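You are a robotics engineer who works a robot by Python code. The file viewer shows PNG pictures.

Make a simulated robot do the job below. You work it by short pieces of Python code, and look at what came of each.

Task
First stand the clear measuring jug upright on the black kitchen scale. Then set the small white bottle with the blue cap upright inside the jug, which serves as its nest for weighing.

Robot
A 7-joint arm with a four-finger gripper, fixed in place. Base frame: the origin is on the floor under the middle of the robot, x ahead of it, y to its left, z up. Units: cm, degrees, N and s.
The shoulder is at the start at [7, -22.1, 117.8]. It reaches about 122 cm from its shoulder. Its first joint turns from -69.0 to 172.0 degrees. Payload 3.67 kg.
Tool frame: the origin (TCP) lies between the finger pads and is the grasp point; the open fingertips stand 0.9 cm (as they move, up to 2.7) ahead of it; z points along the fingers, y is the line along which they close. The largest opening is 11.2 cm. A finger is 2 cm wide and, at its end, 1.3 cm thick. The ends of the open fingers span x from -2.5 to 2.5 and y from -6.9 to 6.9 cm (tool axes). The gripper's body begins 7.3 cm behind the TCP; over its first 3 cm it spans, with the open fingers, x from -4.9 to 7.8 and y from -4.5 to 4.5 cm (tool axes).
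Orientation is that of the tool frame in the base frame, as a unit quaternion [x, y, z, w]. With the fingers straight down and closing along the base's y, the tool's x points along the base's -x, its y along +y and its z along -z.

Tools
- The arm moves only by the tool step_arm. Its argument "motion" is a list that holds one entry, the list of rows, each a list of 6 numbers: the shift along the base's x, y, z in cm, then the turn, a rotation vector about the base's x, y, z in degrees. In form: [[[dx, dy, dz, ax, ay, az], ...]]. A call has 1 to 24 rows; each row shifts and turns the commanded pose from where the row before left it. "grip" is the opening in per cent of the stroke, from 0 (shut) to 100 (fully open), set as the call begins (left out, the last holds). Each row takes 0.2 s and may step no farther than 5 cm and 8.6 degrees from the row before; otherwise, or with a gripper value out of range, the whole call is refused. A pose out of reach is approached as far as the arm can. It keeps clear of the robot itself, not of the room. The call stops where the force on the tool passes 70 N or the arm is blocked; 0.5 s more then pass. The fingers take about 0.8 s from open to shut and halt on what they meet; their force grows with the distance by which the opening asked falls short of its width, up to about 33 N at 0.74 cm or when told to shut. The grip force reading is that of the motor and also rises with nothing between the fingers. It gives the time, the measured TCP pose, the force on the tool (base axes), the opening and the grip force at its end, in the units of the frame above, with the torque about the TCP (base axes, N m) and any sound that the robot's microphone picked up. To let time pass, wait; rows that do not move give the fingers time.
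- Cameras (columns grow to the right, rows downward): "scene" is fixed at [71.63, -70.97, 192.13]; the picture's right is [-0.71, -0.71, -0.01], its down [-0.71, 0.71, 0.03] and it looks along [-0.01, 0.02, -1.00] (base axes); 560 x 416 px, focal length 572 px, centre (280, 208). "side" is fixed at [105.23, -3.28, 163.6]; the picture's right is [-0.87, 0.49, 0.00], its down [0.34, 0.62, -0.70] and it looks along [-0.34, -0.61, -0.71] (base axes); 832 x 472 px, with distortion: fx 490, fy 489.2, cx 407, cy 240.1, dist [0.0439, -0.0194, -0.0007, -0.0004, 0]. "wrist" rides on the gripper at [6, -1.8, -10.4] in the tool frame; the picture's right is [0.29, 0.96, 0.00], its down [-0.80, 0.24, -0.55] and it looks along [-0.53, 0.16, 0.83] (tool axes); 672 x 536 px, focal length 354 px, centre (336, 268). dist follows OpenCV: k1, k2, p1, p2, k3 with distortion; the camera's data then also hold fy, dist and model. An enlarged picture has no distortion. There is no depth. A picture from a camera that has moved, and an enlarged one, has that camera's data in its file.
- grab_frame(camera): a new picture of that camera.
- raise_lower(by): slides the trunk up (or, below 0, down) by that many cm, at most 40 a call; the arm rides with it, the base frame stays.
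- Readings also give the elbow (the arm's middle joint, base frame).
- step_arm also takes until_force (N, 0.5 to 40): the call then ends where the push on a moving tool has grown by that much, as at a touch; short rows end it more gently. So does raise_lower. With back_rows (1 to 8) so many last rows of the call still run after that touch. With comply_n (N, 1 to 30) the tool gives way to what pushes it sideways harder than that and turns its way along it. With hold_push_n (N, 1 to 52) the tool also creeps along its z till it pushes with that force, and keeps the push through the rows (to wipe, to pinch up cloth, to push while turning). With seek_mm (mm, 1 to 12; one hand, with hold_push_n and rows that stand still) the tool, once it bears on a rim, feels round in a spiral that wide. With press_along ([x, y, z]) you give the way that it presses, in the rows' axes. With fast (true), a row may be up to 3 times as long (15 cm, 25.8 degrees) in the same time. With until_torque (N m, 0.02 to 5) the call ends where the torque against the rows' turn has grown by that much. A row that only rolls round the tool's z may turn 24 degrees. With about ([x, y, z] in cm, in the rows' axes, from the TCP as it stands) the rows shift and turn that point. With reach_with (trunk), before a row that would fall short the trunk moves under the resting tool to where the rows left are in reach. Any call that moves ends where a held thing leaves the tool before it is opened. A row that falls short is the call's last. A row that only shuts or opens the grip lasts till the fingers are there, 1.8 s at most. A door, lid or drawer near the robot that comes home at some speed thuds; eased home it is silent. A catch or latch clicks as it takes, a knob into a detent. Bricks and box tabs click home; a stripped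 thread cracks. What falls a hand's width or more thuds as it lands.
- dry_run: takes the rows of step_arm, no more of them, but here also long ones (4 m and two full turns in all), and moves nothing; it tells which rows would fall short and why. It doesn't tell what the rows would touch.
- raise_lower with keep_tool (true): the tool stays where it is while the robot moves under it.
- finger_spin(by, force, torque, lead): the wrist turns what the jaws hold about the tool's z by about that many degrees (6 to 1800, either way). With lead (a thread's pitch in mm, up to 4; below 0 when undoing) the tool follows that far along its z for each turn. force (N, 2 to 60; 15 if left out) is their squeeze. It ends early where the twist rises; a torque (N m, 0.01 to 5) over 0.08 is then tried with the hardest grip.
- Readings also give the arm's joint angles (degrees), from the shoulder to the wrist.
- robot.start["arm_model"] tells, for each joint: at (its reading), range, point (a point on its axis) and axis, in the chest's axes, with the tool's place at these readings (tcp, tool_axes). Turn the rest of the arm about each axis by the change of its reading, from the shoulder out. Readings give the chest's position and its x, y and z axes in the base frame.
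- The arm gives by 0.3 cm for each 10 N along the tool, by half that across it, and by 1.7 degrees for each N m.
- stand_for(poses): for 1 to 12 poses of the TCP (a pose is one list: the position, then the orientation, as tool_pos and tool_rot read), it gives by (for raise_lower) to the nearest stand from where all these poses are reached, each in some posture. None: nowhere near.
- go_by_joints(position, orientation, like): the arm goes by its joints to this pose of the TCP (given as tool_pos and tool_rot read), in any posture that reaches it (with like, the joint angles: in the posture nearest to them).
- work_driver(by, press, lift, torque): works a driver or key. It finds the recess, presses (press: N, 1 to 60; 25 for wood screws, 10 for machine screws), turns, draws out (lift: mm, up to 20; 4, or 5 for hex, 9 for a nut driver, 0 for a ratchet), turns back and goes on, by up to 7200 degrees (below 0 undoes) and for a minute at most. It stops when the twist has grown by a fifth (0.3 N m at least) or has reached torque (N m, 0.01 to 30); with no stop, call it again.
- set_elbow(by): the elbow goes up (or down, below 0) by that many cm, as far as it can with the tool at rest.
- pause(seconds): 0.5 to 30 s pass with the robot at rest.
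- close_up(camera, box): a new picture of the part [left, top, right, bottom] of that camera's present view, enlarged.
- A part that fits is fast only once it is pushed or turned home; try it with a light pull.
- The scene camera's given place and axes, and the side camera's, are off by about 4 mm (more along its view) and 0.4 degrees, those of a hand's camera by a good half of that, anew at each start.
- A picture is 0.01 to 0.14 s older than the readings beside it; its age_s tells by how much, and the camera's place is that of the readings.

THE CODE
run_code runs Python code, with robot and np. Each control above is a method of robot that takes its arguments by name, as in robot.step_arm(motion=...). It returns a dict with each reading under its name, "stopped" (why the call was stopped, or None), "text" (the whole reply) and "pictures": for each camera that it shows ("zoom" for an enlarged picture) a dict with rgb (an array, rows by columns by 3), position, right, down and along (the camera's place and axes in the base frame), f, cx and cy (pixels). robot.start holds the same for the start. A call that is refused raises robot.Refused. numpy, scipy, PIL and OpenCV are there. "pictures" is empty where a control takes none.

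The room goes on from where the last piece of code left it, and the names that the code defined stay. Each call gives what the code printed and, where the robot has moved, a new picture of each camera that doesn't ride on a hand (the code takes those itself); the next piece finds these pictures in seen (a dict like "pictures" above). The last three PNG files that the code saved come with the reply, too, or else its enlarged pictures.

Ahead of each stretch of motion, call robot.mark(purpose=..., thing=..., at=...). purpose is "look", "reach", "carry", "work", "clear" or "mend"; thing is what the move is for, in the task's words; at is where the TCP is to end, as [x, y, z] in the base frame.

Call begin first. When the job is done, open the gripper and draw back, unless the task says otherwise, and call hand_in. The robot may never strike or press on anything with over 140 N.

Request:
begin()

```text
The code runs in /workdir/runs/start0.
time: 0.0
tool_pos: [86.02, -18.93, 112.18]
tool_rot: [-0.001, 1.0, 0.0, 0.0]
wrist_force: [0.5, -0.2, 0.6]
wrist_torque: [0.04, 0.01, -0.02]
gripper_width: 11.18
grip_force: 0.2
joint angles: [140.6, -0.8, 2.7, 81.2, -1.3, -59.4, 3.2]
elbow: [42.82, -20.98, 155.76]
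trunk travel left (down, up): [-62.6, 21.4]
chest position: [0.08, 0.04, 117.94]
chest axes: [[1.0, 0.0002, -0.0002], [-0.0002, 1.0, 0.0003], [0.0002, -0.0003, 1.0]]
at 0 s; pictures: scene, side
```

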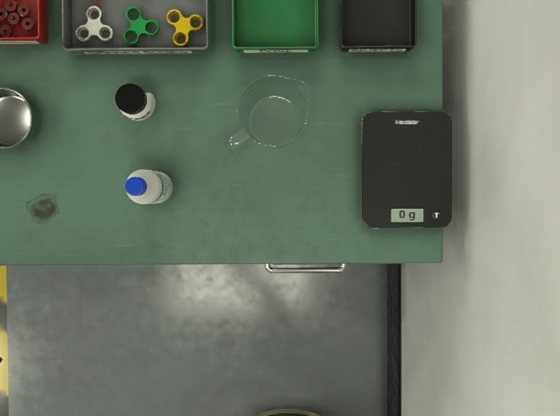

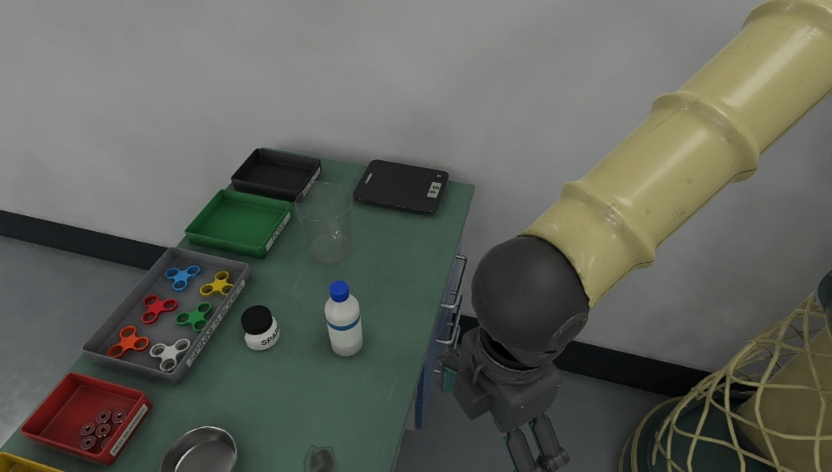

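```python
import json
print({k:(v if k not in('pictures',) else None) for k,v in robot.start.items()})
for c,p in robot.start['pictures'].items():
    print(c,{k:v for k,v in p.items() if k!='rgb'})
from PIL import Image
def save(p,n): Image.fromarray(np.asarray(p['rgb']).astype(np.uint8)).save(n)
z1=robot.close_up(camera='scene',box=[215,60,325,170])['pictures']['zoom']; save(z1,'a.png')
z2=robot.close_up(camera='side',box=[275,170,380,275])['pictures']['zoom']; save(z2,'b.png')
w=robot.grab_frame(camera='wrist')['pictures']['wrist']; save(w,'c.png')
for p in (z1,z2,w): print({k:v for k,v in p.items() if k!='rgb'},p['rgb'].shape)
```

```text
{'stopped': None, 'text': 'time: 0.0\ntool_pos: [86.02, -18.93, 112.18]\ntool_rot: [-0.001, 1.0, 0.0, 0.0]\nwrist_force: [0.5, -0.2, 0.6]\nwrist_torque: [0.04, 0.01, -0.02]\ngripper_width: 11.18\ngrip_force: 0.2\njoint angles: [140.6, -0.8, 2.7, 81.2, -1.3, -59.4, 3.2]\nelbow: [42.82, -20.98, 155.76]\ntrunk travel left (down, up): [-62.6, 21.4]\nchest position: [0.08, 0.04, 117.94]\nchest axes: [[1.0, 0.0002, -0.0002], [-0.0002, 1.0, 0.0003], [0.0002, -0.0003, 1.0]]', 'time': 0.0, 'tool_pos': [86.02, -18.93, 112.18], 'tool_rot': [-0.001, 1.0, 0.0, 0.0], 'wrist_force': [0.5, -0.2, 0.6], 'wrist_torque': [0.04, 0.01, -0.02], 'gripper_width': 11.18, 'grip_force': 0.2, 'joint angles': [140.6, -0.8, 2.7, 81.2, -1.3, -59.4, 3.2], 'elbow': [42.82, -20.98, 155.76], 'trunk travel left (down, up)': [-62.6, 21.4], 'chest position': [0.08, 0.04, 117.94], 'chest axes': [[1.0, 0.0002, -0.0002], [-0.0002, 1.0, 0.0003], [0.0002, -0.0003, 1.0]], 'pictures': None, 'arm_model': {'at': [140.56, -0.79, 2.7, 81.18, -1.26, -59.39, 3.21], 'range': [[-66.0, 170.0], [-23.0, 147.0], [-147.0, 147.0], [2.0, 144.0], [-164.0, 164.0], [-115.0, 115.0], [-172.0, 172.0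]], 'point': [[6.98, -13.59, 0.01], [6.98, -22.12, 0.02], [16.88, -21.9, 12.06], [42.82, -21.22, 37.85], [57.88, -20.45, 33.18], [85.93, -18.87, 16.57], [85.93, -18.87, 11.07]], 'axis': [[0.0, -1.0, 0.0003], [0.7724, -0.0002, -0.6352], [0.6351, 0.014, 0.7723], [-0.0451, 0.9988, 0.019], [0.8594, 0.0485, -0.509], [0.0563, -0.9984, 0.0], [0.0002, 0.0, -1.0]], 'slides': [False, False, False, False, False, False, False], 'tcp': [85.94, -18.87, -5.58], 'tool_axes': [[-1.0, -0.0003, -0.0002], [-0.0003, 1.0, 0.0], [0.0002, 0.0, -1.0]]}}
scene {'position': array([ 71.63, -70.97, 192.13]), 'right': array([-0.707 , -0.7072, -0.0054]), 'down': array([-0.7071,  0.7066,  0.0264]), 'along': array([-0.0149,  0.0225, -0.9996]), 'f': 571.5, 'cx': 280.0, 'cy': 208.0, 'age_s': 0.097}
wrist {'position': array([ 79.83, -20.96, 122.54]), 'right': array([-2.877e-01,  9.577e-01,  3.000e-04]), 'down': array([0.7974, 0.2395, 0.5539]), 'along': array([ 0.5304,  0.1596, -0.8326]), 'f': 353.6, 'cx': 336.0, 'cy': 268.0, 'age_s': 0.075}
side {'position': array([105.23,  -3.28, 163.6 ]), 'right': array([-0.8745,  0.4851,  0.    ]), 'down': array([ 0.345 ,  0.6218, -0.7031]), 'along': array([-0.3411, -0.6148, -0.7111]), 'f': 490.0, 'cx': 407.0, 'cy': 240.1, 'fy': 489.2, 'dist': array([ 0.0439, -0.0194, -0.0007, -0.0004,  0.    ]), 'model': 'radial', 'age_s': 0.082}
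{'position': array([ 71.63, -70.97, 192.13]), 'right': array([-0.707 , -0.7072, -0.0054]), 'down': array([-0.7071,  0.7066,  0.0264]), 'along': array([-0.0149,  0.0225, -0.9996]), 'f': 2161.2, 'cx': 317.8, 'cy': 559.7, 'age_s': 0.097} (416, 560, 3)
{'position': array([105.23,  -3.28, 163.6 ]), 'right': array([-0.8745,  0.4851,  0.    ]), 'down': array([ 0.345 ,  0.6218, -0.7031]), 'along': array([-0.3411, -0.6148, -0.7111]), 'f': 2209.3, 'cx': 773.1, 'cy': 315.9, 'age_s': 0.082} (474, 832, 3)
{'position': array([ 79.83, -20.96, 122.54]), 'right': array([-2.877e-01,  9.577e-01,  3.000e-04]), 'down': array([0.7974, 0.2395, 0.5539]), 'along': array([ 0.5304,  0.1596, -0.8326]), 'f': 353.6, 'cx': 336.0, 'cy': 268.0, 'age_s': 0.075} (536, 672, 3)
at 0 s; pictures: a.png, b.png, c.png
```

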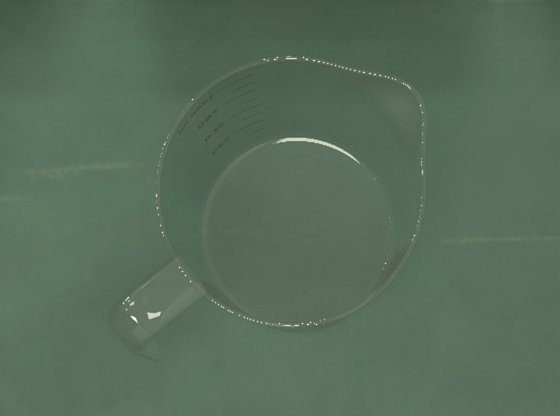

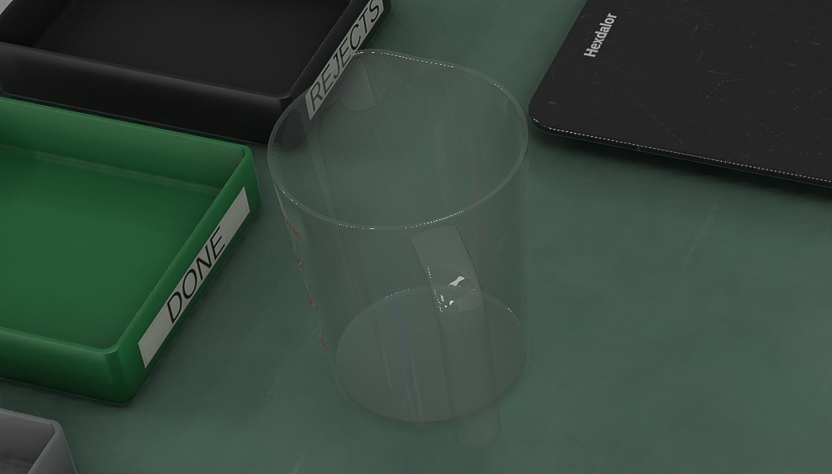

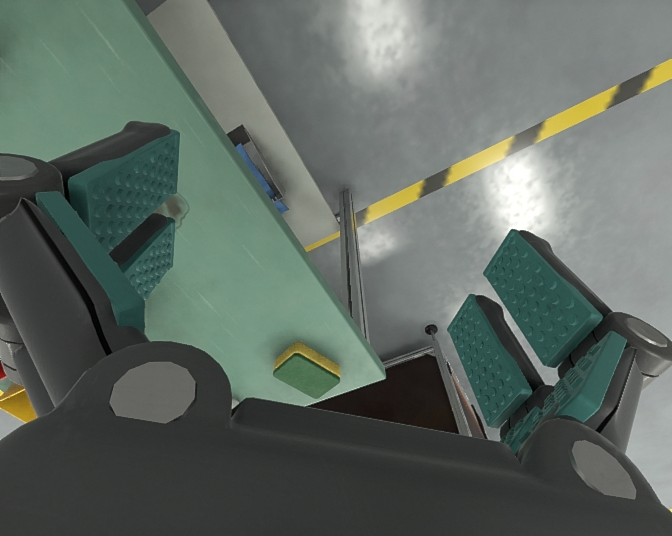

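```python
z3=robot.close_up(camera='scene',box=[105,150,195,220])['pictures']['zoom']; save(z3,'a.png')
z4=robot.close_up(camera='side',box=[300,272,390,362])['pictures']['zoom']; save(z4,'b.png')
z5=robot.close_up(camera='side',box=[340,145,480,225])['pictures']['zoom']; save(z5,'c.png')
for p in (z3,z4,z5): print({k:v for k,v in p.items() if k in('f','cx','cy')},p['rgb'].shape)
```

```text
{'f': 3396.2, 'cx': 1052.6, 'cy': 344.7} (416, 560, 3)
{'f': 2581.1, 'cx': 741.6, 'cy': -168.0} (474, 832, 3)
{'f': 2902.5, 'cx': 398.1, 'cy': 563.1} (474, 832, 3)
at 0 s; pictures: a.png, b.png, c.png
```

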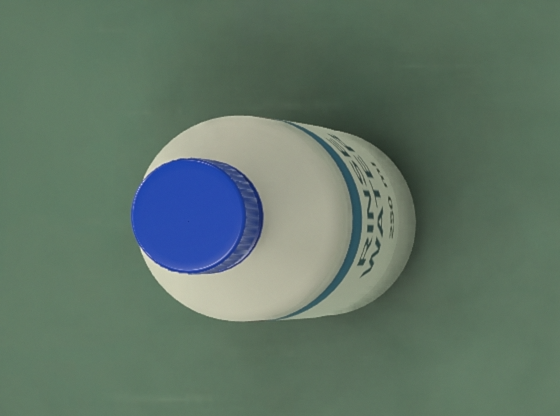

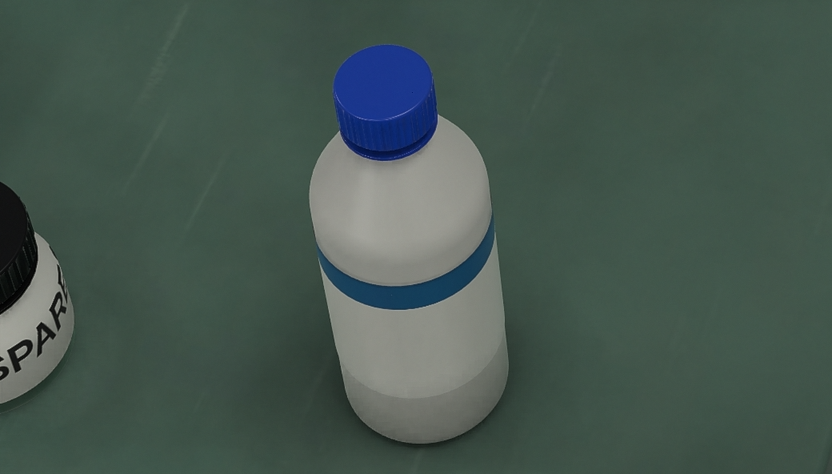

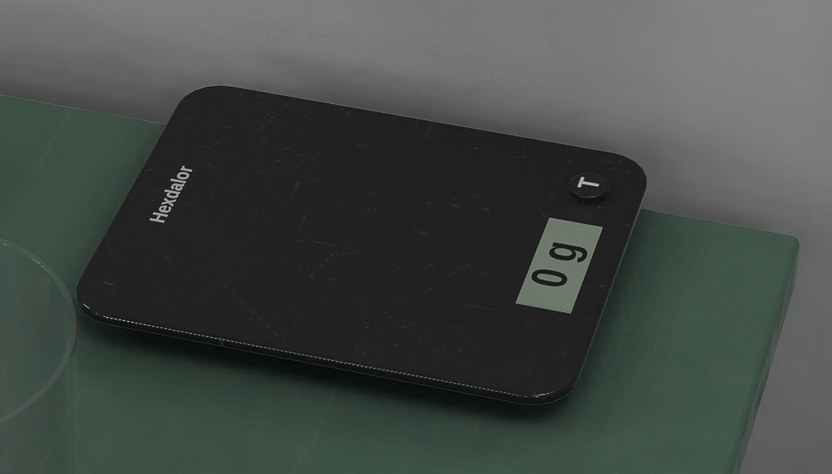

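```python
z6=robot.close_up(camera='scene',box=[330,100,480,275])['pictures']['zoom']; save(z6,'a.png')
z7=robot.close_up(camera='side',box=[200,140,500,400])['pictures']['zoom']; save(z7,'b.png')
```

```text
at 0 s; pictures: a.png, b.png
```

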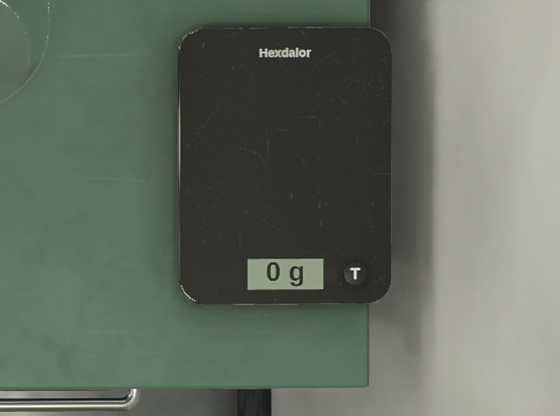

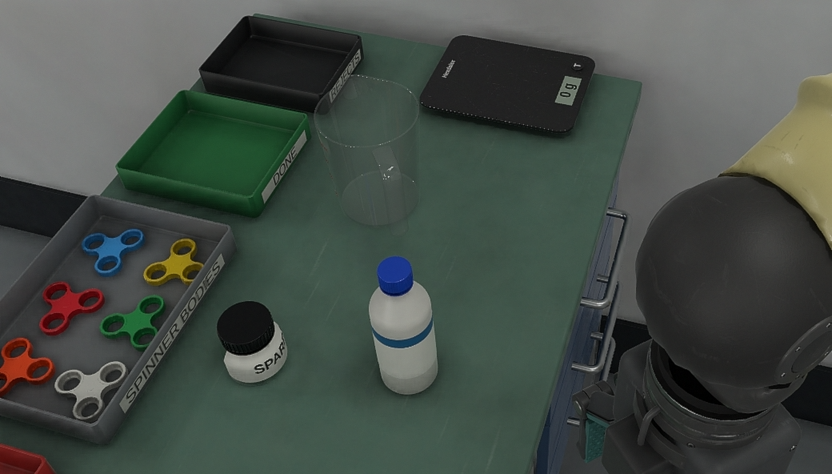

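```python
def ray(p,u,v):
    d=p['along']+p['right']*(u-p['cx'])/p['f']+p['down']*(v-p['cy'])/p.get('fy',p['f'])
    return np.array(p['position'],float),d/np.linalg.norm(d)
def tri(*obs):
    A=np.zeros((3,3));b=np.zeros(3);rs=[]
    for p,u,v in obs:
        o,d=ray(p,u,v);M=np.eye(3)-np.outer(d,d);A+=M;b+=M@o;rs.append((o,M))
    x=np.linalg.solve(A,b)
    return x.round(2),[round(float(np.linalg.norm(M@(x-o))),2) for o,M in rs]
def onz(p,u,v,z):
    o,d=ray(p,u,v);return o+d*(z-o[2])/d[2]
def proj(p,X):
    X=np.atleast_2d(X)-p['position'];z=X@p['along']
    return np.stack([p['cx']+p['f']*(X@p['right'])/z,p['cy']+p.get('fy',p['f'])*(X@p['down'])/z],1)
print('cap top',tri((z3,188,214),(z4,383,83)))
print('T',tri((z6,355,273),(z5,589,183)))
print('disp',tri((z6,248,259),(z5,516,303)),tri((z6,323,259),(z5,549,218)),tri((z6,323,289),(z5,602,226)),tri((z6,248,289),(z5,571,313)))
print('H',tri((z6,260,53),(z5,157,219)),tri((z6,311,53),(z5,186,167)))
print('corner',tri((z6,369,386),(z5,799,238)))
print('jug bottom',tri((z1,299,234),(z2,431,356)))
print('spout',tri((z1,413,88),(z2,368,50)))
print('handle root',tri((z1,178,258),(z2,412,231)),tri((z1,205,291),(z2,455,223)))
```

```text
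cap top (array([ 89.69, -54.69,  99.05]), [0.15, 0.15])
T (array([ 48.24, -88.54,  84.14]), [0.03, 0.03])
disp (array([ 55.01, -83.37,  83.82]), [0.06, 0.06]) (array([ 50.8 , -87.6 ,  83.83]), [0.08, 0.08]) (array([ 49.12, -85.91,  83.92]), [0.08, 0.08]) (array([ 53.3 , -81.69,  83.82]), [0.06, 0.06])
H (array([ 66.  , -95.48,  84.15]), [0.09, 0.09]) (array([ 63.16, -98.38,  83.97]), [0.11, 0.11])
corner (array([ 40.33, -83.29,  81.65]), [0.03, 0.03])
jug bottom (array([ 82.57, -79.6 ,  82.07]), [0.23, 0.23])
spout (array([ 81.71, -86.32,  96.87]), [0.19, 0.19])
handle root (array([ 84.21, -73.96,  96.16]), [0.2, 0.2]) (array([ 82.31, -73.76,  95.95]), [0.14, 0.14])
at 0 s; pictures: none, as the robot has not moved
```

```python
from scipy.optimize import least_squares
import cv2
def fitc(obs,z0,fixz=False):
    def res(q):
        z=z0 if fixz else q[3]
        return [np.linalg.norm(onz(p,u,v,z)[:2]-q[:2])-q[2] for p,pts in obs for u,v in pts]+([q[3]-z0] if fixz else [])
    p,pts=obs[0]
    c=np.mean([onz(p,u,v,z0) for u,v in pts],0)
    r=least_squares(res,[c[0],c[1],4,z0]);return r.x.round(2),np.round(r.fun,2)
rim1=[(157,195),(163,148),(192,100),(240,66),(265,59),(163,235),(185,272),(222,306),(260,322),(300,326),(325,321),(380,290),(405,258)]
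rim2=[(268,160),(283,192),(320,217),(370,228),(430,223),(480,203),(515,170),(528,133),(515,98),(275,125)]
print(fitc([(z1,rim1),(z2,rim2)],96.5))
print(fitc([(z1,rim1)],96.7,True));print(fitc([(z2,rim2)],96.7,True))
b1=[(203,235),(210,195),(240,155),(300,138),(360,163),(394,230),(385,272),(220,288)]
b2=[(336,365),(350,398),(420,424),(490,405),(526,345),(500,302),(440,287),(370,305)]
print(fitc([(z1,b1),(z2,b2)],82))
print('cap',fitc([(z3,[(131,215),(188,159),(245,215),(188,271)]),(z4,[(334,85),(385,45),(433,80),(380,121)])],99))
print('bottle base',fitc([(z4,[(347,395),(370,428),(420,443),(470,429),(500,398),(508,368)])],82.2,True))
print('bottle base',fitc([(z3,[(415,222),(405,175),(385,152),(400,275),(370,304)])],82.2,True))
print('band top',fitc([(z3,[(285,121),(320,147),(345,185),(352,220),(342,262),(315,298),(280,319)]),(z4,[(316,243),(345,273),(395,286),(450,271),(480,245),(492,215)])],91))
for u,v in [(180,28),(391,28),(391,303),(180,303),(285.5,165.5),(285.5,259)]: print(onz(z6,u,v,83.9).round(2))
print('black jar',tri((robot.start['pictures']['scene'],130,99),(z7,245,321)))
```

```text
(array([ 82.62, -79.51,   5.93,  96.61]), array([-0.06, -0.06, -0.13, -0.13, -0.15,  0.03, -0.03,  0.03,  0.07,
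        0.12,  0.08,  0.02, -0.03,  0.16,  0.11,  0.06,  0.02, -0.02,
       -0.05, -0.12, -0.07, -0.04,  0.18]))
(array([ 82.54, -79.42,   5.88,  96.7 ]), array([-0.02,  0.02, -0.01,  0.02,  0.  ,  0.03, -0.05, -0.02,  0.01,
        0.05,  0.02, -0.01, -0.03,  0.  ]))
(array([ 82.74, -79.5 ,   5.97,  96.7 ]), array([ 0.  , -0.01, -0.01, -0.  ,  0.02,  0.02, -0.04,  0.  ,  0.  ,
        0.01,  0.  ]))
(array([ 82.6 , -79.59,   4.81,  82.33]), array([-0.05, -0.1 , -0.11, -0.24, -0.21,  0.12,  0.17,  0.09,  0.15,
        0.16,  0.05, -0.03, -0.16, -0.06, -0.03,  0.26]))
cap (array([ 89.66, -54.68,   1.57,  99.09]), array([-0.05, -0.18,  0.07,  0.12,  0.17,  0.01, -0.14,  0.01]))
bottle base (array([ 89.84, -54.88,   2.99,  82.2 ]), array([-0.  ,  0.01, -0.01,  0.  ,  0.  ,  0.  ,  0.  ]))
bottle base (array([ 89.6 , -54.52,   3.13,  82.2 ]), array([-0.02,  0.04, -0.02,  0.  ,  0.  ,  0.  ]))
band top (array([ 89.71, -54.59,   3.19,  92.63]), array([-0.17, -0.13,  0.01,  0.11,  0.12,  0.12,  0.11,  0.09,  0.09,
        0.07, -0.04, -0.13, -0.25]))
[ 71.8  -92.41  83.9 ]
[  59.98 -104.21   83.9 ]
[ 44.43 -88.92  83.9 ]
[ 56.3  -77.04  83.9 ]
[ 58.15 -90.67  83.9 ]
[ 52.86 -85.44  83.9 ]
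black jar (array([103.18, -63.53,  89.32]), [0.24, 0.24])
at 0 s; pictures: none, as the robot has not moved
```

```python
from scipy.spatial.transform import Rotation as Rot, Slerp
S=robot.start['pictures']['scene']
for u,v in [(387,280),(387,410),(401,280),(401,410)]:
    for z in (0,10):
        q=onz(S,u,v,z); print(u,v,z,q.round(1),round(q[0]+q[1],1))
def circ(c,r,z,n=90):
    t=np.linspace(0,2*np.pi,n);return np.stack([c[0]+r*np.cos(t),c[1]+r*np.sin(t),np.full(n,z)],1)
def overlay(p,curves,name,sc=1):
    im=np.ascontiguousarray(np.asarray(p['rgb']).astype(np.uint8))
    im=cv2.resize(im,None,fx=sc,fy=sc,interpolation=cv2.INTER_CUBIC)
    for C in curves:
        for u,v in proj(p,C)*sc:
            if abs(u)<1e4 and abs(v)<1e4: cv2.circle(im,(int(round(u)),int(round(v))),1,(255,0,0),-1)
    Image.fromarray(im).save(name)
cb=(89.82,-54.8)
overlay(z4,[circ(cb,1.58,99.0),circ(cb,1.58,97.4),circ(cb,1.58,97.0),circ(cb,3.05,93.5),circ(cb,3.0,82.2)],'a.png',2)
R0=Rot.from_quat([0,1,0,0])
def toolR(yaw): return Rot.from_euler('z',yaw,degrees=True)*R0
JC=np.array([82.62,-79.48]);ang=25.0
er=np.array([np.cos(np.radians(ang)),np.sin(np.radians(ang)),0]);et=np.cross([0,0,1],er)
tilt=3.5
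Rj=Rot.from_rotvec(et*np.radians(tilt))*toolR(ang-90)
print(Rj.as_matrix().round(3))
pj=np.r_[JC,95.7]+er*5.55
pre=pj-Rj.as_matrix()[:,2]*8
p0=np.array(robot.start['tool_pos']);Rc=Rot.from_quat(robot.start['tool_rot'])
SC=np.array([59.3,-91.4])
rows=[list(pre-p0)+list(np.degrees((Rj*Rc.inv()).as_rotvec())),list(pj-pre)+[0,0,0],[0,0,6,0,0,0],list(SC-JC)+[0,0,0,0],[0,0,-3.8,0,0,0]]
print(robot.dry_run(motion=[rows]))
```

```text
387 280 0 [ 26.1 -75.    0. ] -48.9
387 280 10 [ 28.5 -74.8  10. ] -46.3
387 410 0 [ -5.4 -43.9   0. ] -49.2
387 410 10 [ -1.3 -45.3  10. ] -46.6
401 280 0 [ 22.8 -78.3   0. ] -55.6
401 280 10 [ 25.3 -77.9  10. ] -52.6
401 410 0 [ -8.7 -47.2   0. ] -55.9
401 410 10 [ -4.5 -48.5  10. ] -53.0
[[-0.423  0.905 -0.055]
 [ 0.906  0.422 -0.026]
 [-0.    -0.061 -0.998]]
{'stopped': None, 'text': 'every row is in reach', 'every row is in reach': '', 'pictures': {}}
at 0 s; pictures: scene, side, a.png
```

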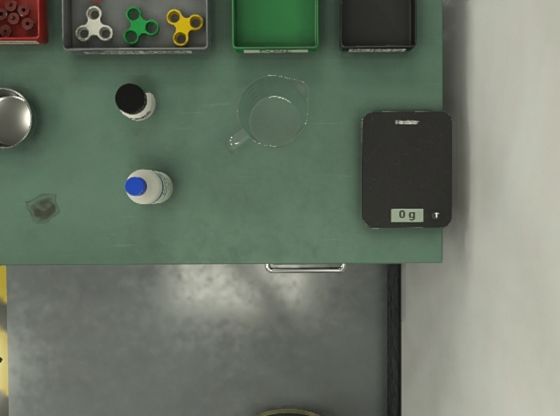

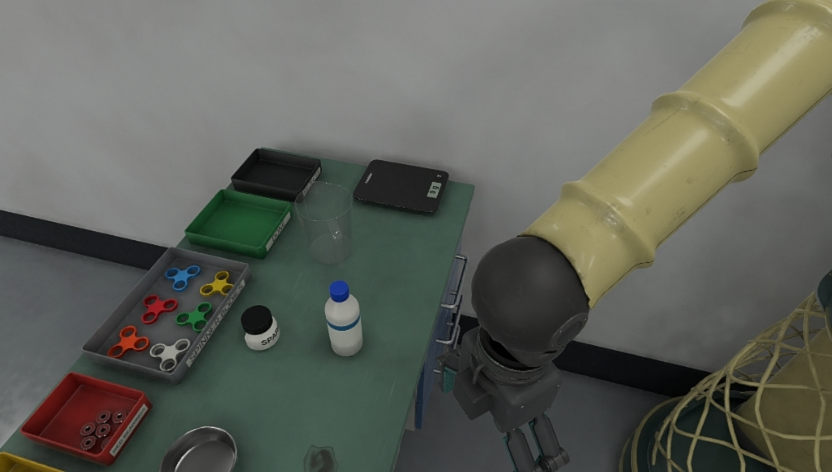

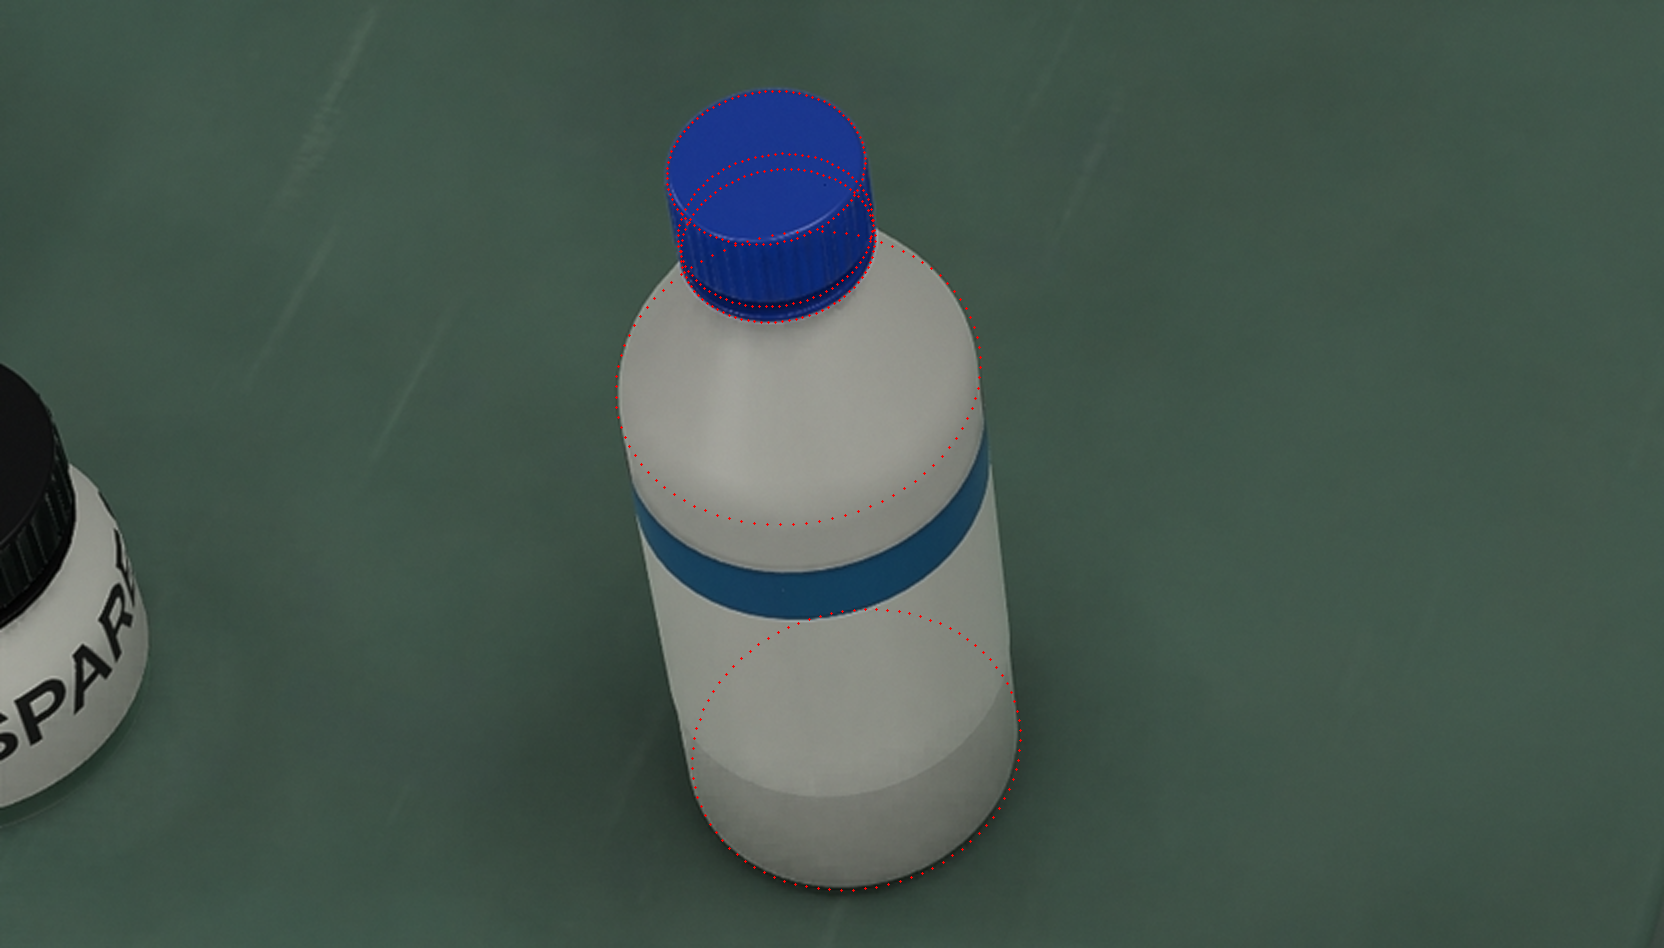

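```python
cmd={'p':p0.copy(),'R':Rc}
from math import comb
def bez(P,n=400):
    P=np.array(P,float);k=len(P)-1;t=np.linspace(0,1,n)[:,None]
    return sum(comb(k,i)*t**i*(1-t)**(k-i)*P[i] for i in range(k+1))
def plan(ctrl,R=None,n=None,vmax=4.0,rot_span=(0,1)):
    C=bez([cmd['p']]+list(ctrl));s=np.r_[0,np.cumsum(np.linalg.norm(np.diff(C,axis=0),axis=1))];L=s[-1]
    R=cmd['R'] if R is None else R
    rv=np.degrees((R*cmd['R'].inv()).as_rotvec())
    if n is None: n=int(min(24,max(4,np.ceil(max(L/vmax,np.linalg.norm(rv)/6))+3)))
    k=min(4,(n+1)//2)
    wv=np.array([min(1,(i+0.7)/k,(n-i-0.3)/k) for i in range(n)]);f=np.r_[0,np.cumsum(wv)/wv.sum()]
    pts=np.stack([np.interp(f*L,s,C[:,j]) for j in range(3)],1)
    g=np.clip((f-rot_span[0])/(rot_span[1]-rot_span[0]),0,1)
    rows=np.c_[np.diff(pts,axis=0),np.diff(g)[:,None]*rv]
    return rows.tolist(),pts,R
def go(ctrl,R=None,n=None,vmax=4.0,rot_span=(0,1),**kw):
    rows,pts,R=plan(ctrl,R,n,vmax,rot_span)
    r=robot.step_arm(motion=[rows],**kw)
    if r['stopped']: cmd['p']=np.array(r['tool_pos']);cmd['R']=Rot.from_quat(r['tool_rot'])
    else: cmd['p']=pts[-1].copy();cmd['R']=R
    print(r['text']);return r
pre=pj-Rj.as_matrix()[:,2]*7
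robot.mark(purpose='reach',thing='clear measuring jug',at=pj.round(2).tolist())
r=go([[87,-50,112.2],pj-Rj.as_matrix()[:,2]*16,pre],Rj,grip=36,rot_span=(0,0.9))
w1=robot.grab_frame(camera='wrist')['pictures']['wrist']
overlay(w1,[circ(JC,5.93,96.65),circ(JC,4.85,82.2)],'a.png',2)
Image.fromarray(w1['rgb']).resize((1344,1072),Image.BICUBIC).save('b.png')
```

```text
time: 5.0
tool_pos: [87.99, -76.84, 102.72]
tool_rot: [0.537, 0.843, -0.025, -0.015]
wrist_force: [-0.4, 0.1, -0.1]
wrist_torque: [-0.03, 0.01, 0.0]
gripper_width: 4.02
grip_force: 0.0
joint angles: [110.8, 29.3, -20.3, 29.4, 6.5, -80.6, 29.6]
elbow: [49.92, -48.79, 130.48]
joints allow a turn about the tool's z of: [150.0, -210.0]
trunk travel left (down, up): [-62.6, 21.4]
chest position: [0.1, -0.01, 117.94]
chest axes: [[1.0, 0.0, -0.0003], [0.0, 1.0, 0.0007], [0.0003, -0.0007, 1.0]]
at 5 s; pictures: scene, side, a.png, b.png
```

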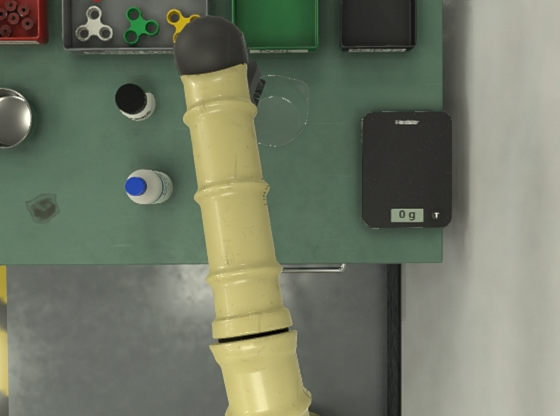

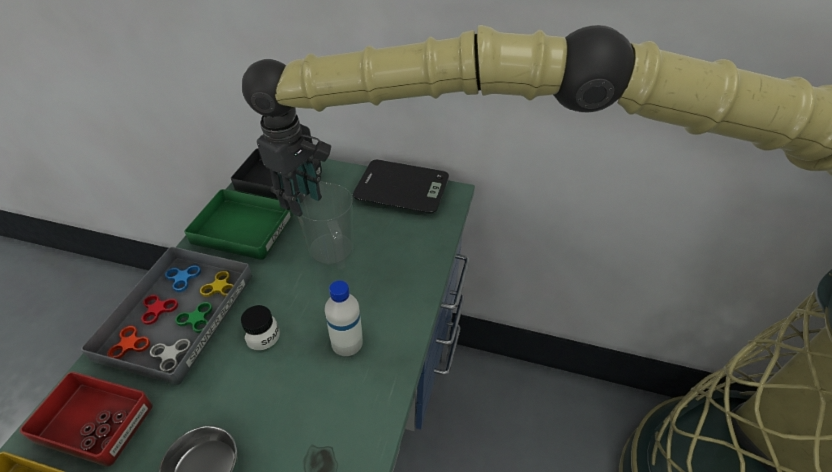

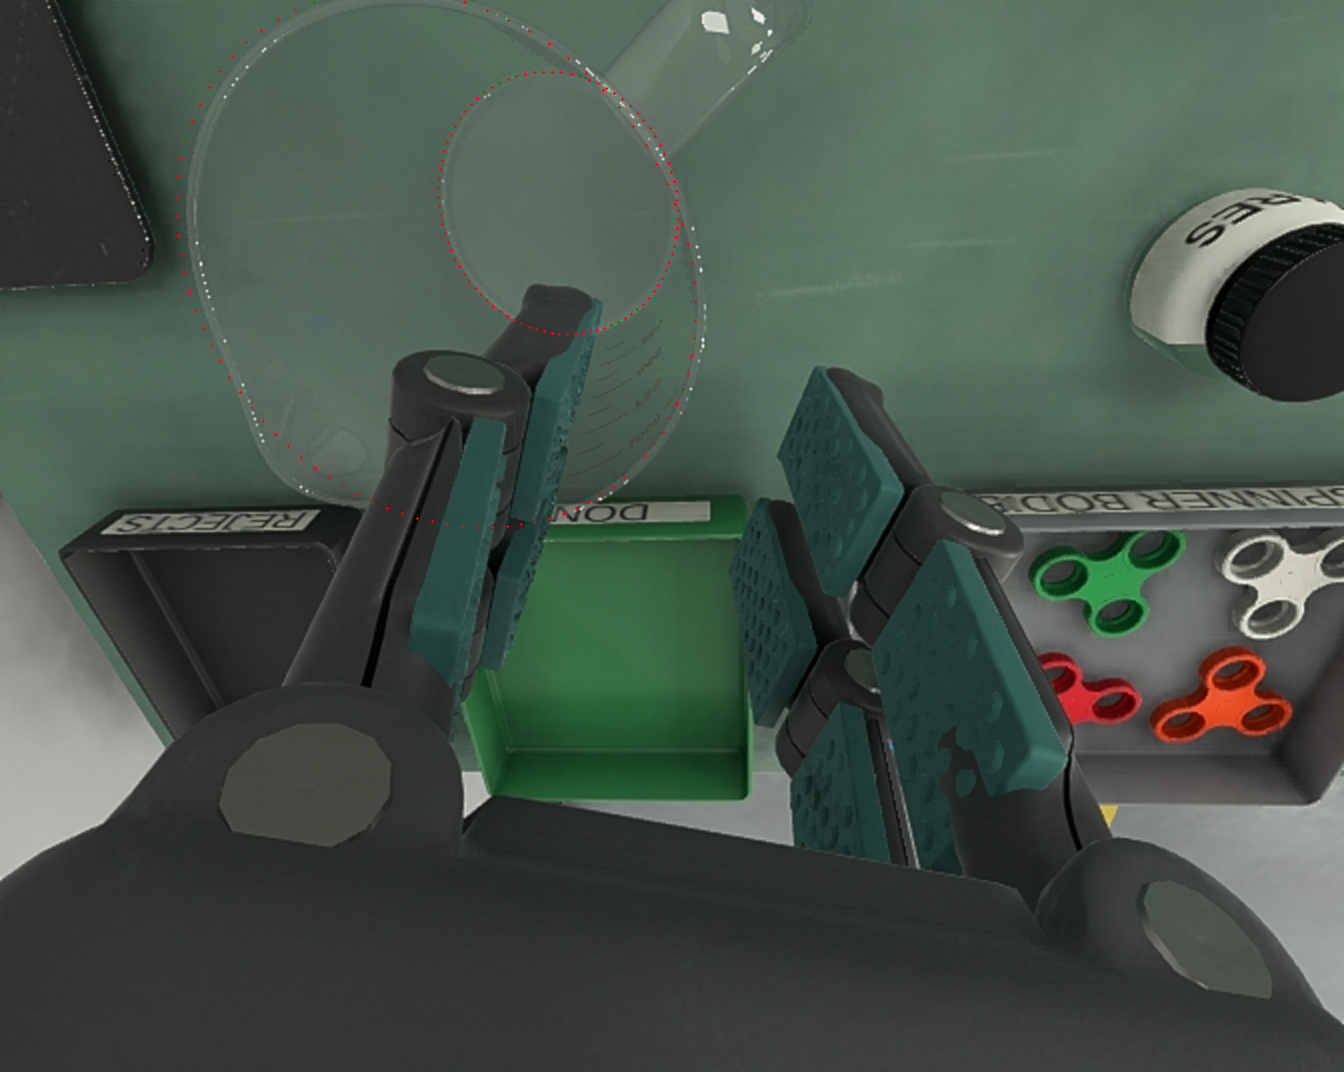

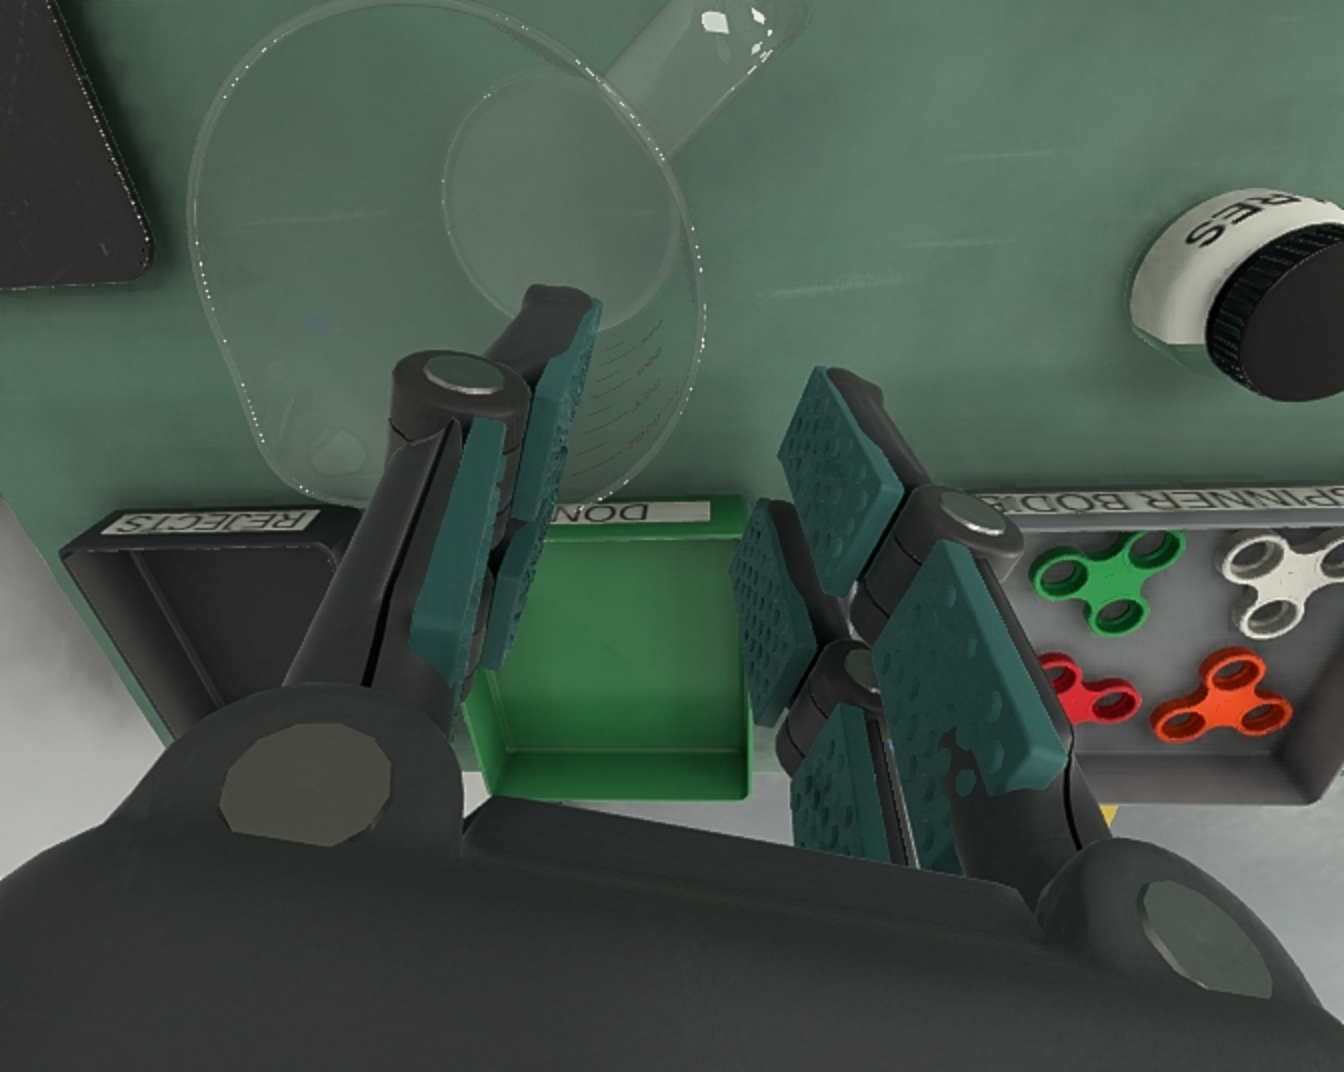

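```python
rw=[(u/2,v/2) for u,v in [(194,230),(224,98),(272,39),(400,0),(520,27),(622,104),(662,157),(700,267),(702,345),(686,410),(600,501)]]
for z in (96.3,96.5,96.7): print(fitc([(w1,rw)],z,True))
print(fitc([(w1,rw),(z1,rim1),(z2,rim2)],96.6)[0])
bw=[(u/2,v/2) for u,v in [(443,190),(486,96),(560,75),(675,220),(640,308),(470,280)]]
print(fitc([(w1,bw)],82.1,True))
# pad corners in the tool frame (plane y=+2.01)
Rt=Rot.from_quat(r['tool_rot']);pt=np.array(r['tool_pos'])
for u,v in [(817,368),(778,455),(880,487),(822,592),(760,500),(730,572),(797,645),(757,724)]:
    o,d=ray(w1,u/2,v/2);o=Rt.inv().apply(o-pt);d=Rt.inv().apply(d);print((o+d*(2.01-o[1])/d[1]).round(2))
```

```text
(array([ 82.84, -79.5 ,   5.99,  96.3 ]), array([-0.01, -0.01,  0.04, -0.02, -0.  , -0.  ,  0.02, -0.03, -0.02,
        0.04, -0.01,  0.  ]))
(array([ 82.86, -79.41,   5.92,  96.5 ]), array([-0.01, -0.01,  0.04, -0.02, -0.  , -0.  ,  0.02, -0.03, -0.02,
        0.04, -0.01,  0.  ]))
(array([ 82.88, -79.32,   5.85,  96.7 ]), array([-0.01, -0.01,  0.04, -0.02, -0.  , -0.  ,  0.02, -0.03, -0.02,
        0.04, -0.01,  0.  ]))
[ 82.71 -79.43   5.9   96.63]
(array([ 82.68, -79.52,   4.79,  82.1 ]), array([-0.06,  0.02,  0.04, -0.07,  0.05,  0.02,  0.  ]))
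[2.34 2.01 2.18]
[0.44 2.01 2.29]
[ 2.4   2.01 -2.32]
[ 0.57  2.01 -2.26]
[-0.58  2.01  2.21]
[-2.44  2.01  2.15]
[-0.4   2.01 -2.35]
[-2.11  2.01 -2.41]
at 5 s; pictures: none, as the robot has not moved
```

```python
JC=np.array([82.83,-79.43]);tilt=3.9
Rj=Rot.from_rotvec(et*np.radians(tilt))*toolR(ang-90)
pj=np.r_[JC,94.9]+er*5.52
robot.mark(purpose='reach',thing='clear measuring jug',at=pj.round(2).tolist())
r=go([pj],Rj,n=7)
if not r['stopped']:
    r=robot.step_arm(motion=[[[0]*6]],grip=0);print(r['text'])
w2=robot.grab_frame(camera='wrist')['pictures']['wrist']
overlay(w2,[circ(JC,5.92,96.55),circ(JC,4.8,82.1)],'a.png',2)
zz=robot.close_up(camera='side',box=[275,170,380,275])['pictures']['zoom']; save(zz,'b.png')
```

```text
time: 6.8
tool_pos: [87.89, -77.17, 95.05]
tool_rot: [0.537, 0.843, -0.028, -0.017]
wrist_force: [0.1, 0.3, 0.1]
wrist_torque: [-0.01, -0.02, -0.04]
gripper_width: 4.02
grip_force: 0.0
joint angles: [106.4, 29.7, -18.9, 30.8, 7.2, -75.6, 29.5]
elbow: [50.86, -48.99, 127.04]
joints allow a turn about the tool's z of: [150.0, -210.0]
trunk travel left (down, up): [-62.6, 21.4]
chest position: [-0.02, -0.1, 117.88]
chest axes: [[1.0, 0.0, -0.0004], [0.0, 1.0, 0.001], [0.0004, -0.001, 1.0]]
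time: 7.6
tool_pos: [87.88, -77.18, 95.06]
tool_rot: [0.536, 0.844, -0.028, -0.017]
wrist_force: [0.5, -0.1, 0.4]
mean force: [0.22, 0.21, -0.02]
wrist_torque: [-0.02, -0.02, 0.02]
gripper_width: 0.91
grip_force: 32.9
joint angles: [106.4, 29.7, -18.9, 30.8, 7.2, -75.6, 29.5]
elbow: [50.96, -48.86, 127.21]
joints allow a turn about the tool's z of: [150.0, -210.0]
trunk travel left (down, up): [-62.6, 21.4]
chest position: [-0.01, -0.09, 117.88]
chest axes: [[1.0, 0.0, -0.0005], [0.0, 1.0, 0.0009], [0.0005, -0.0009, 1.0]]
at 8 s; pictures: scene, side, a.png, b.png
```

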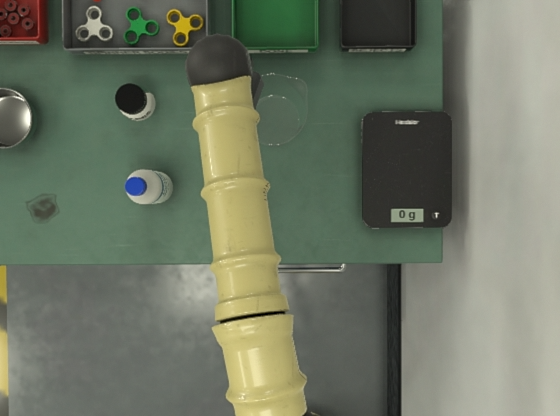

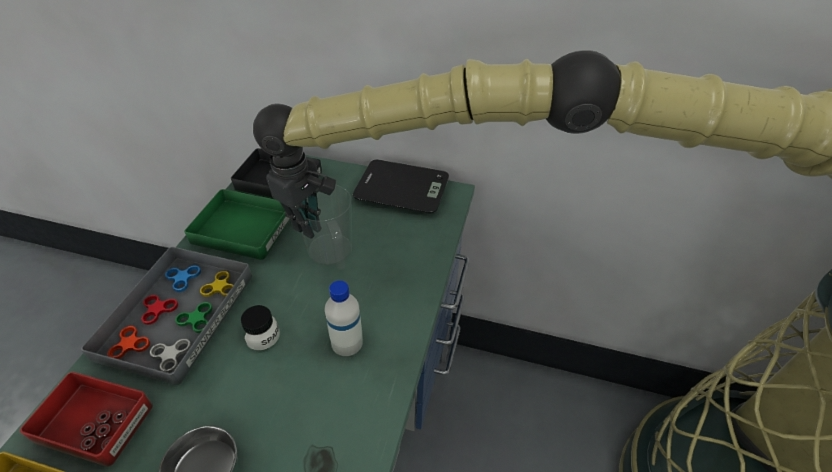

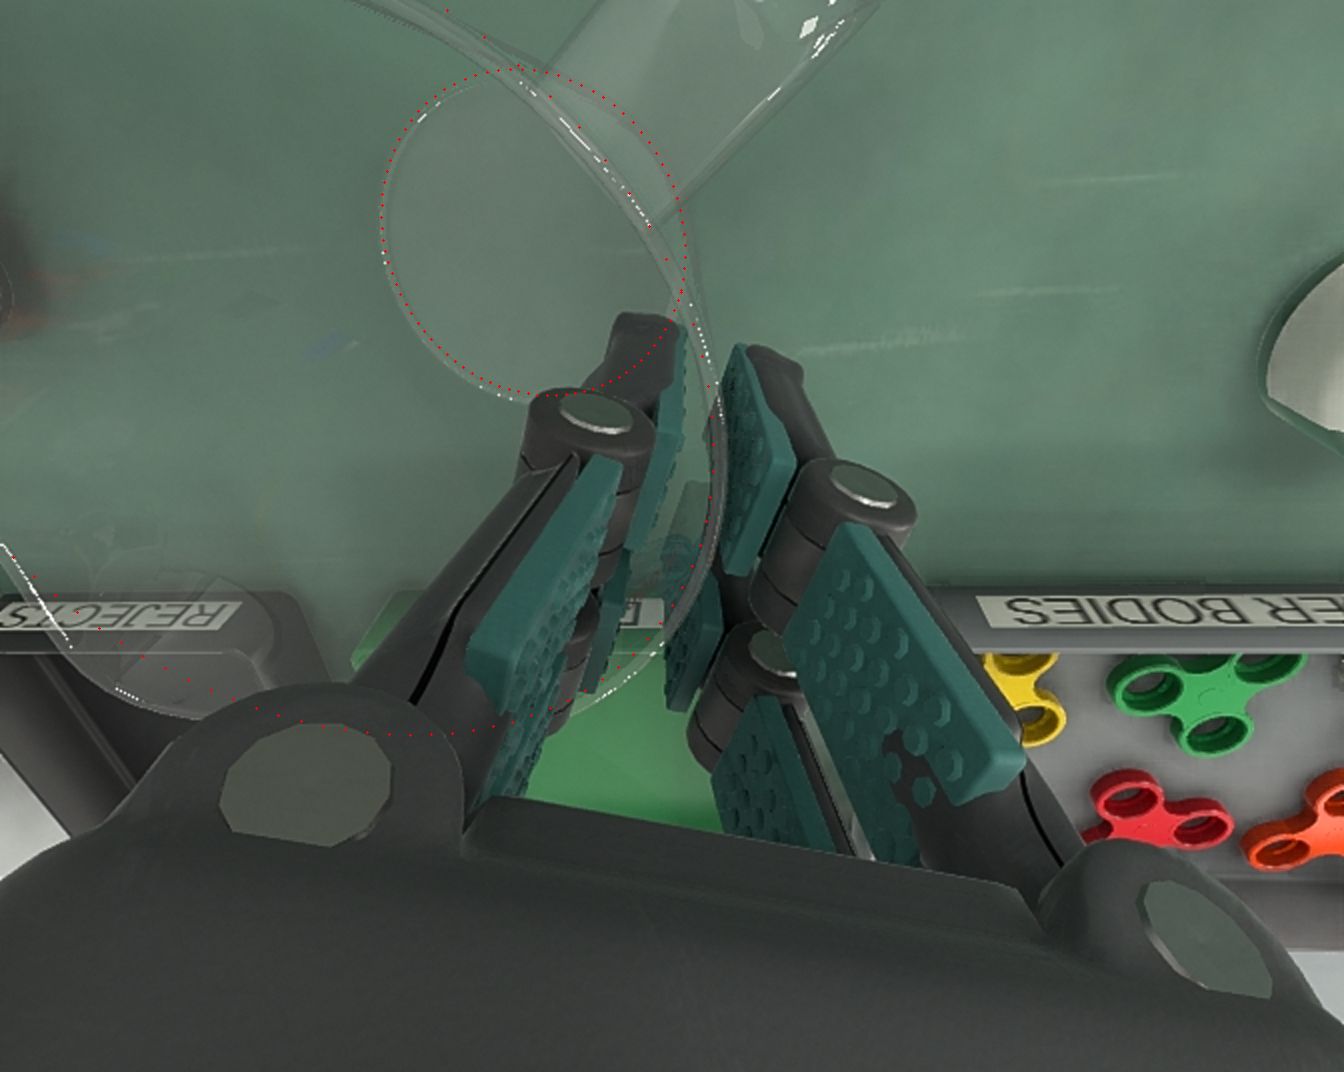

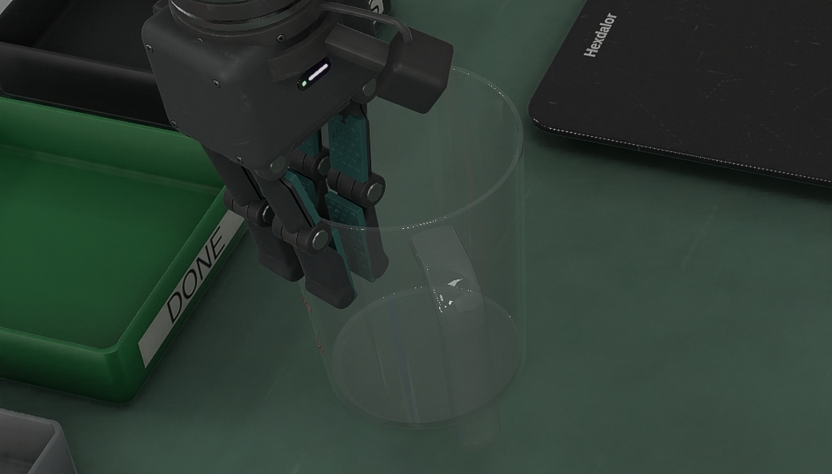

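```python
JC=np.array([82.9,-79.43]);SC=np.array([58.8,-91.0])
pg=cmd['p'].copy()
pl=pg+np.r_[SC-JC,2.2]
robot.mark(purpose='carry',thing='clear measuring jug',at=pl.round(2).tolist())
r=go([pg+[0,0,8],pl+[0,0,7.5],pl+[0,0,1.5]],n=15)
w3=robot.grab_frame(camera='wrist')['pictures']['wrist']
overlay(w3,[circ(SC,5.92,96.55+3.7),circ(SC,4.8,82.1+3.7)],'a.png',2)
zz=robot.close_up(camera='side',box=[335,105,475,225])['pictures']['zoom']; save(zz,'b.png')
```

```text
time: 11.8
tool_pos: [63.76, -88.4, 98.91]
tool_rot: [0.536, 0.844, -0.03, -0.018]
wrist_force: [0.8, -0.5, -1.3]
wrist_torque: [0.03, -0.09, 0.01]
gripper_width: 0.91
grip_force: 33.3
joint angles: [135.0, 36.8, -34.1, 67.3, -1.6, -58.0, 17.4]
elbow: [37.9, -55.12, 144.52]
joints allow a turn about the tool's z of: [180.0, -220.0]
trunk travel left (down, up): [-62.6, 21.4]
chest position: [-0.02, -0.5, 117.83]
chest axes: [[1.0, 0.0, -0.0003], [0.0, 1.0, 0.0036], [0.0003, -0.0036, 1.0]]
at 12 s; pictures: scene, side, a.png, b.png
```

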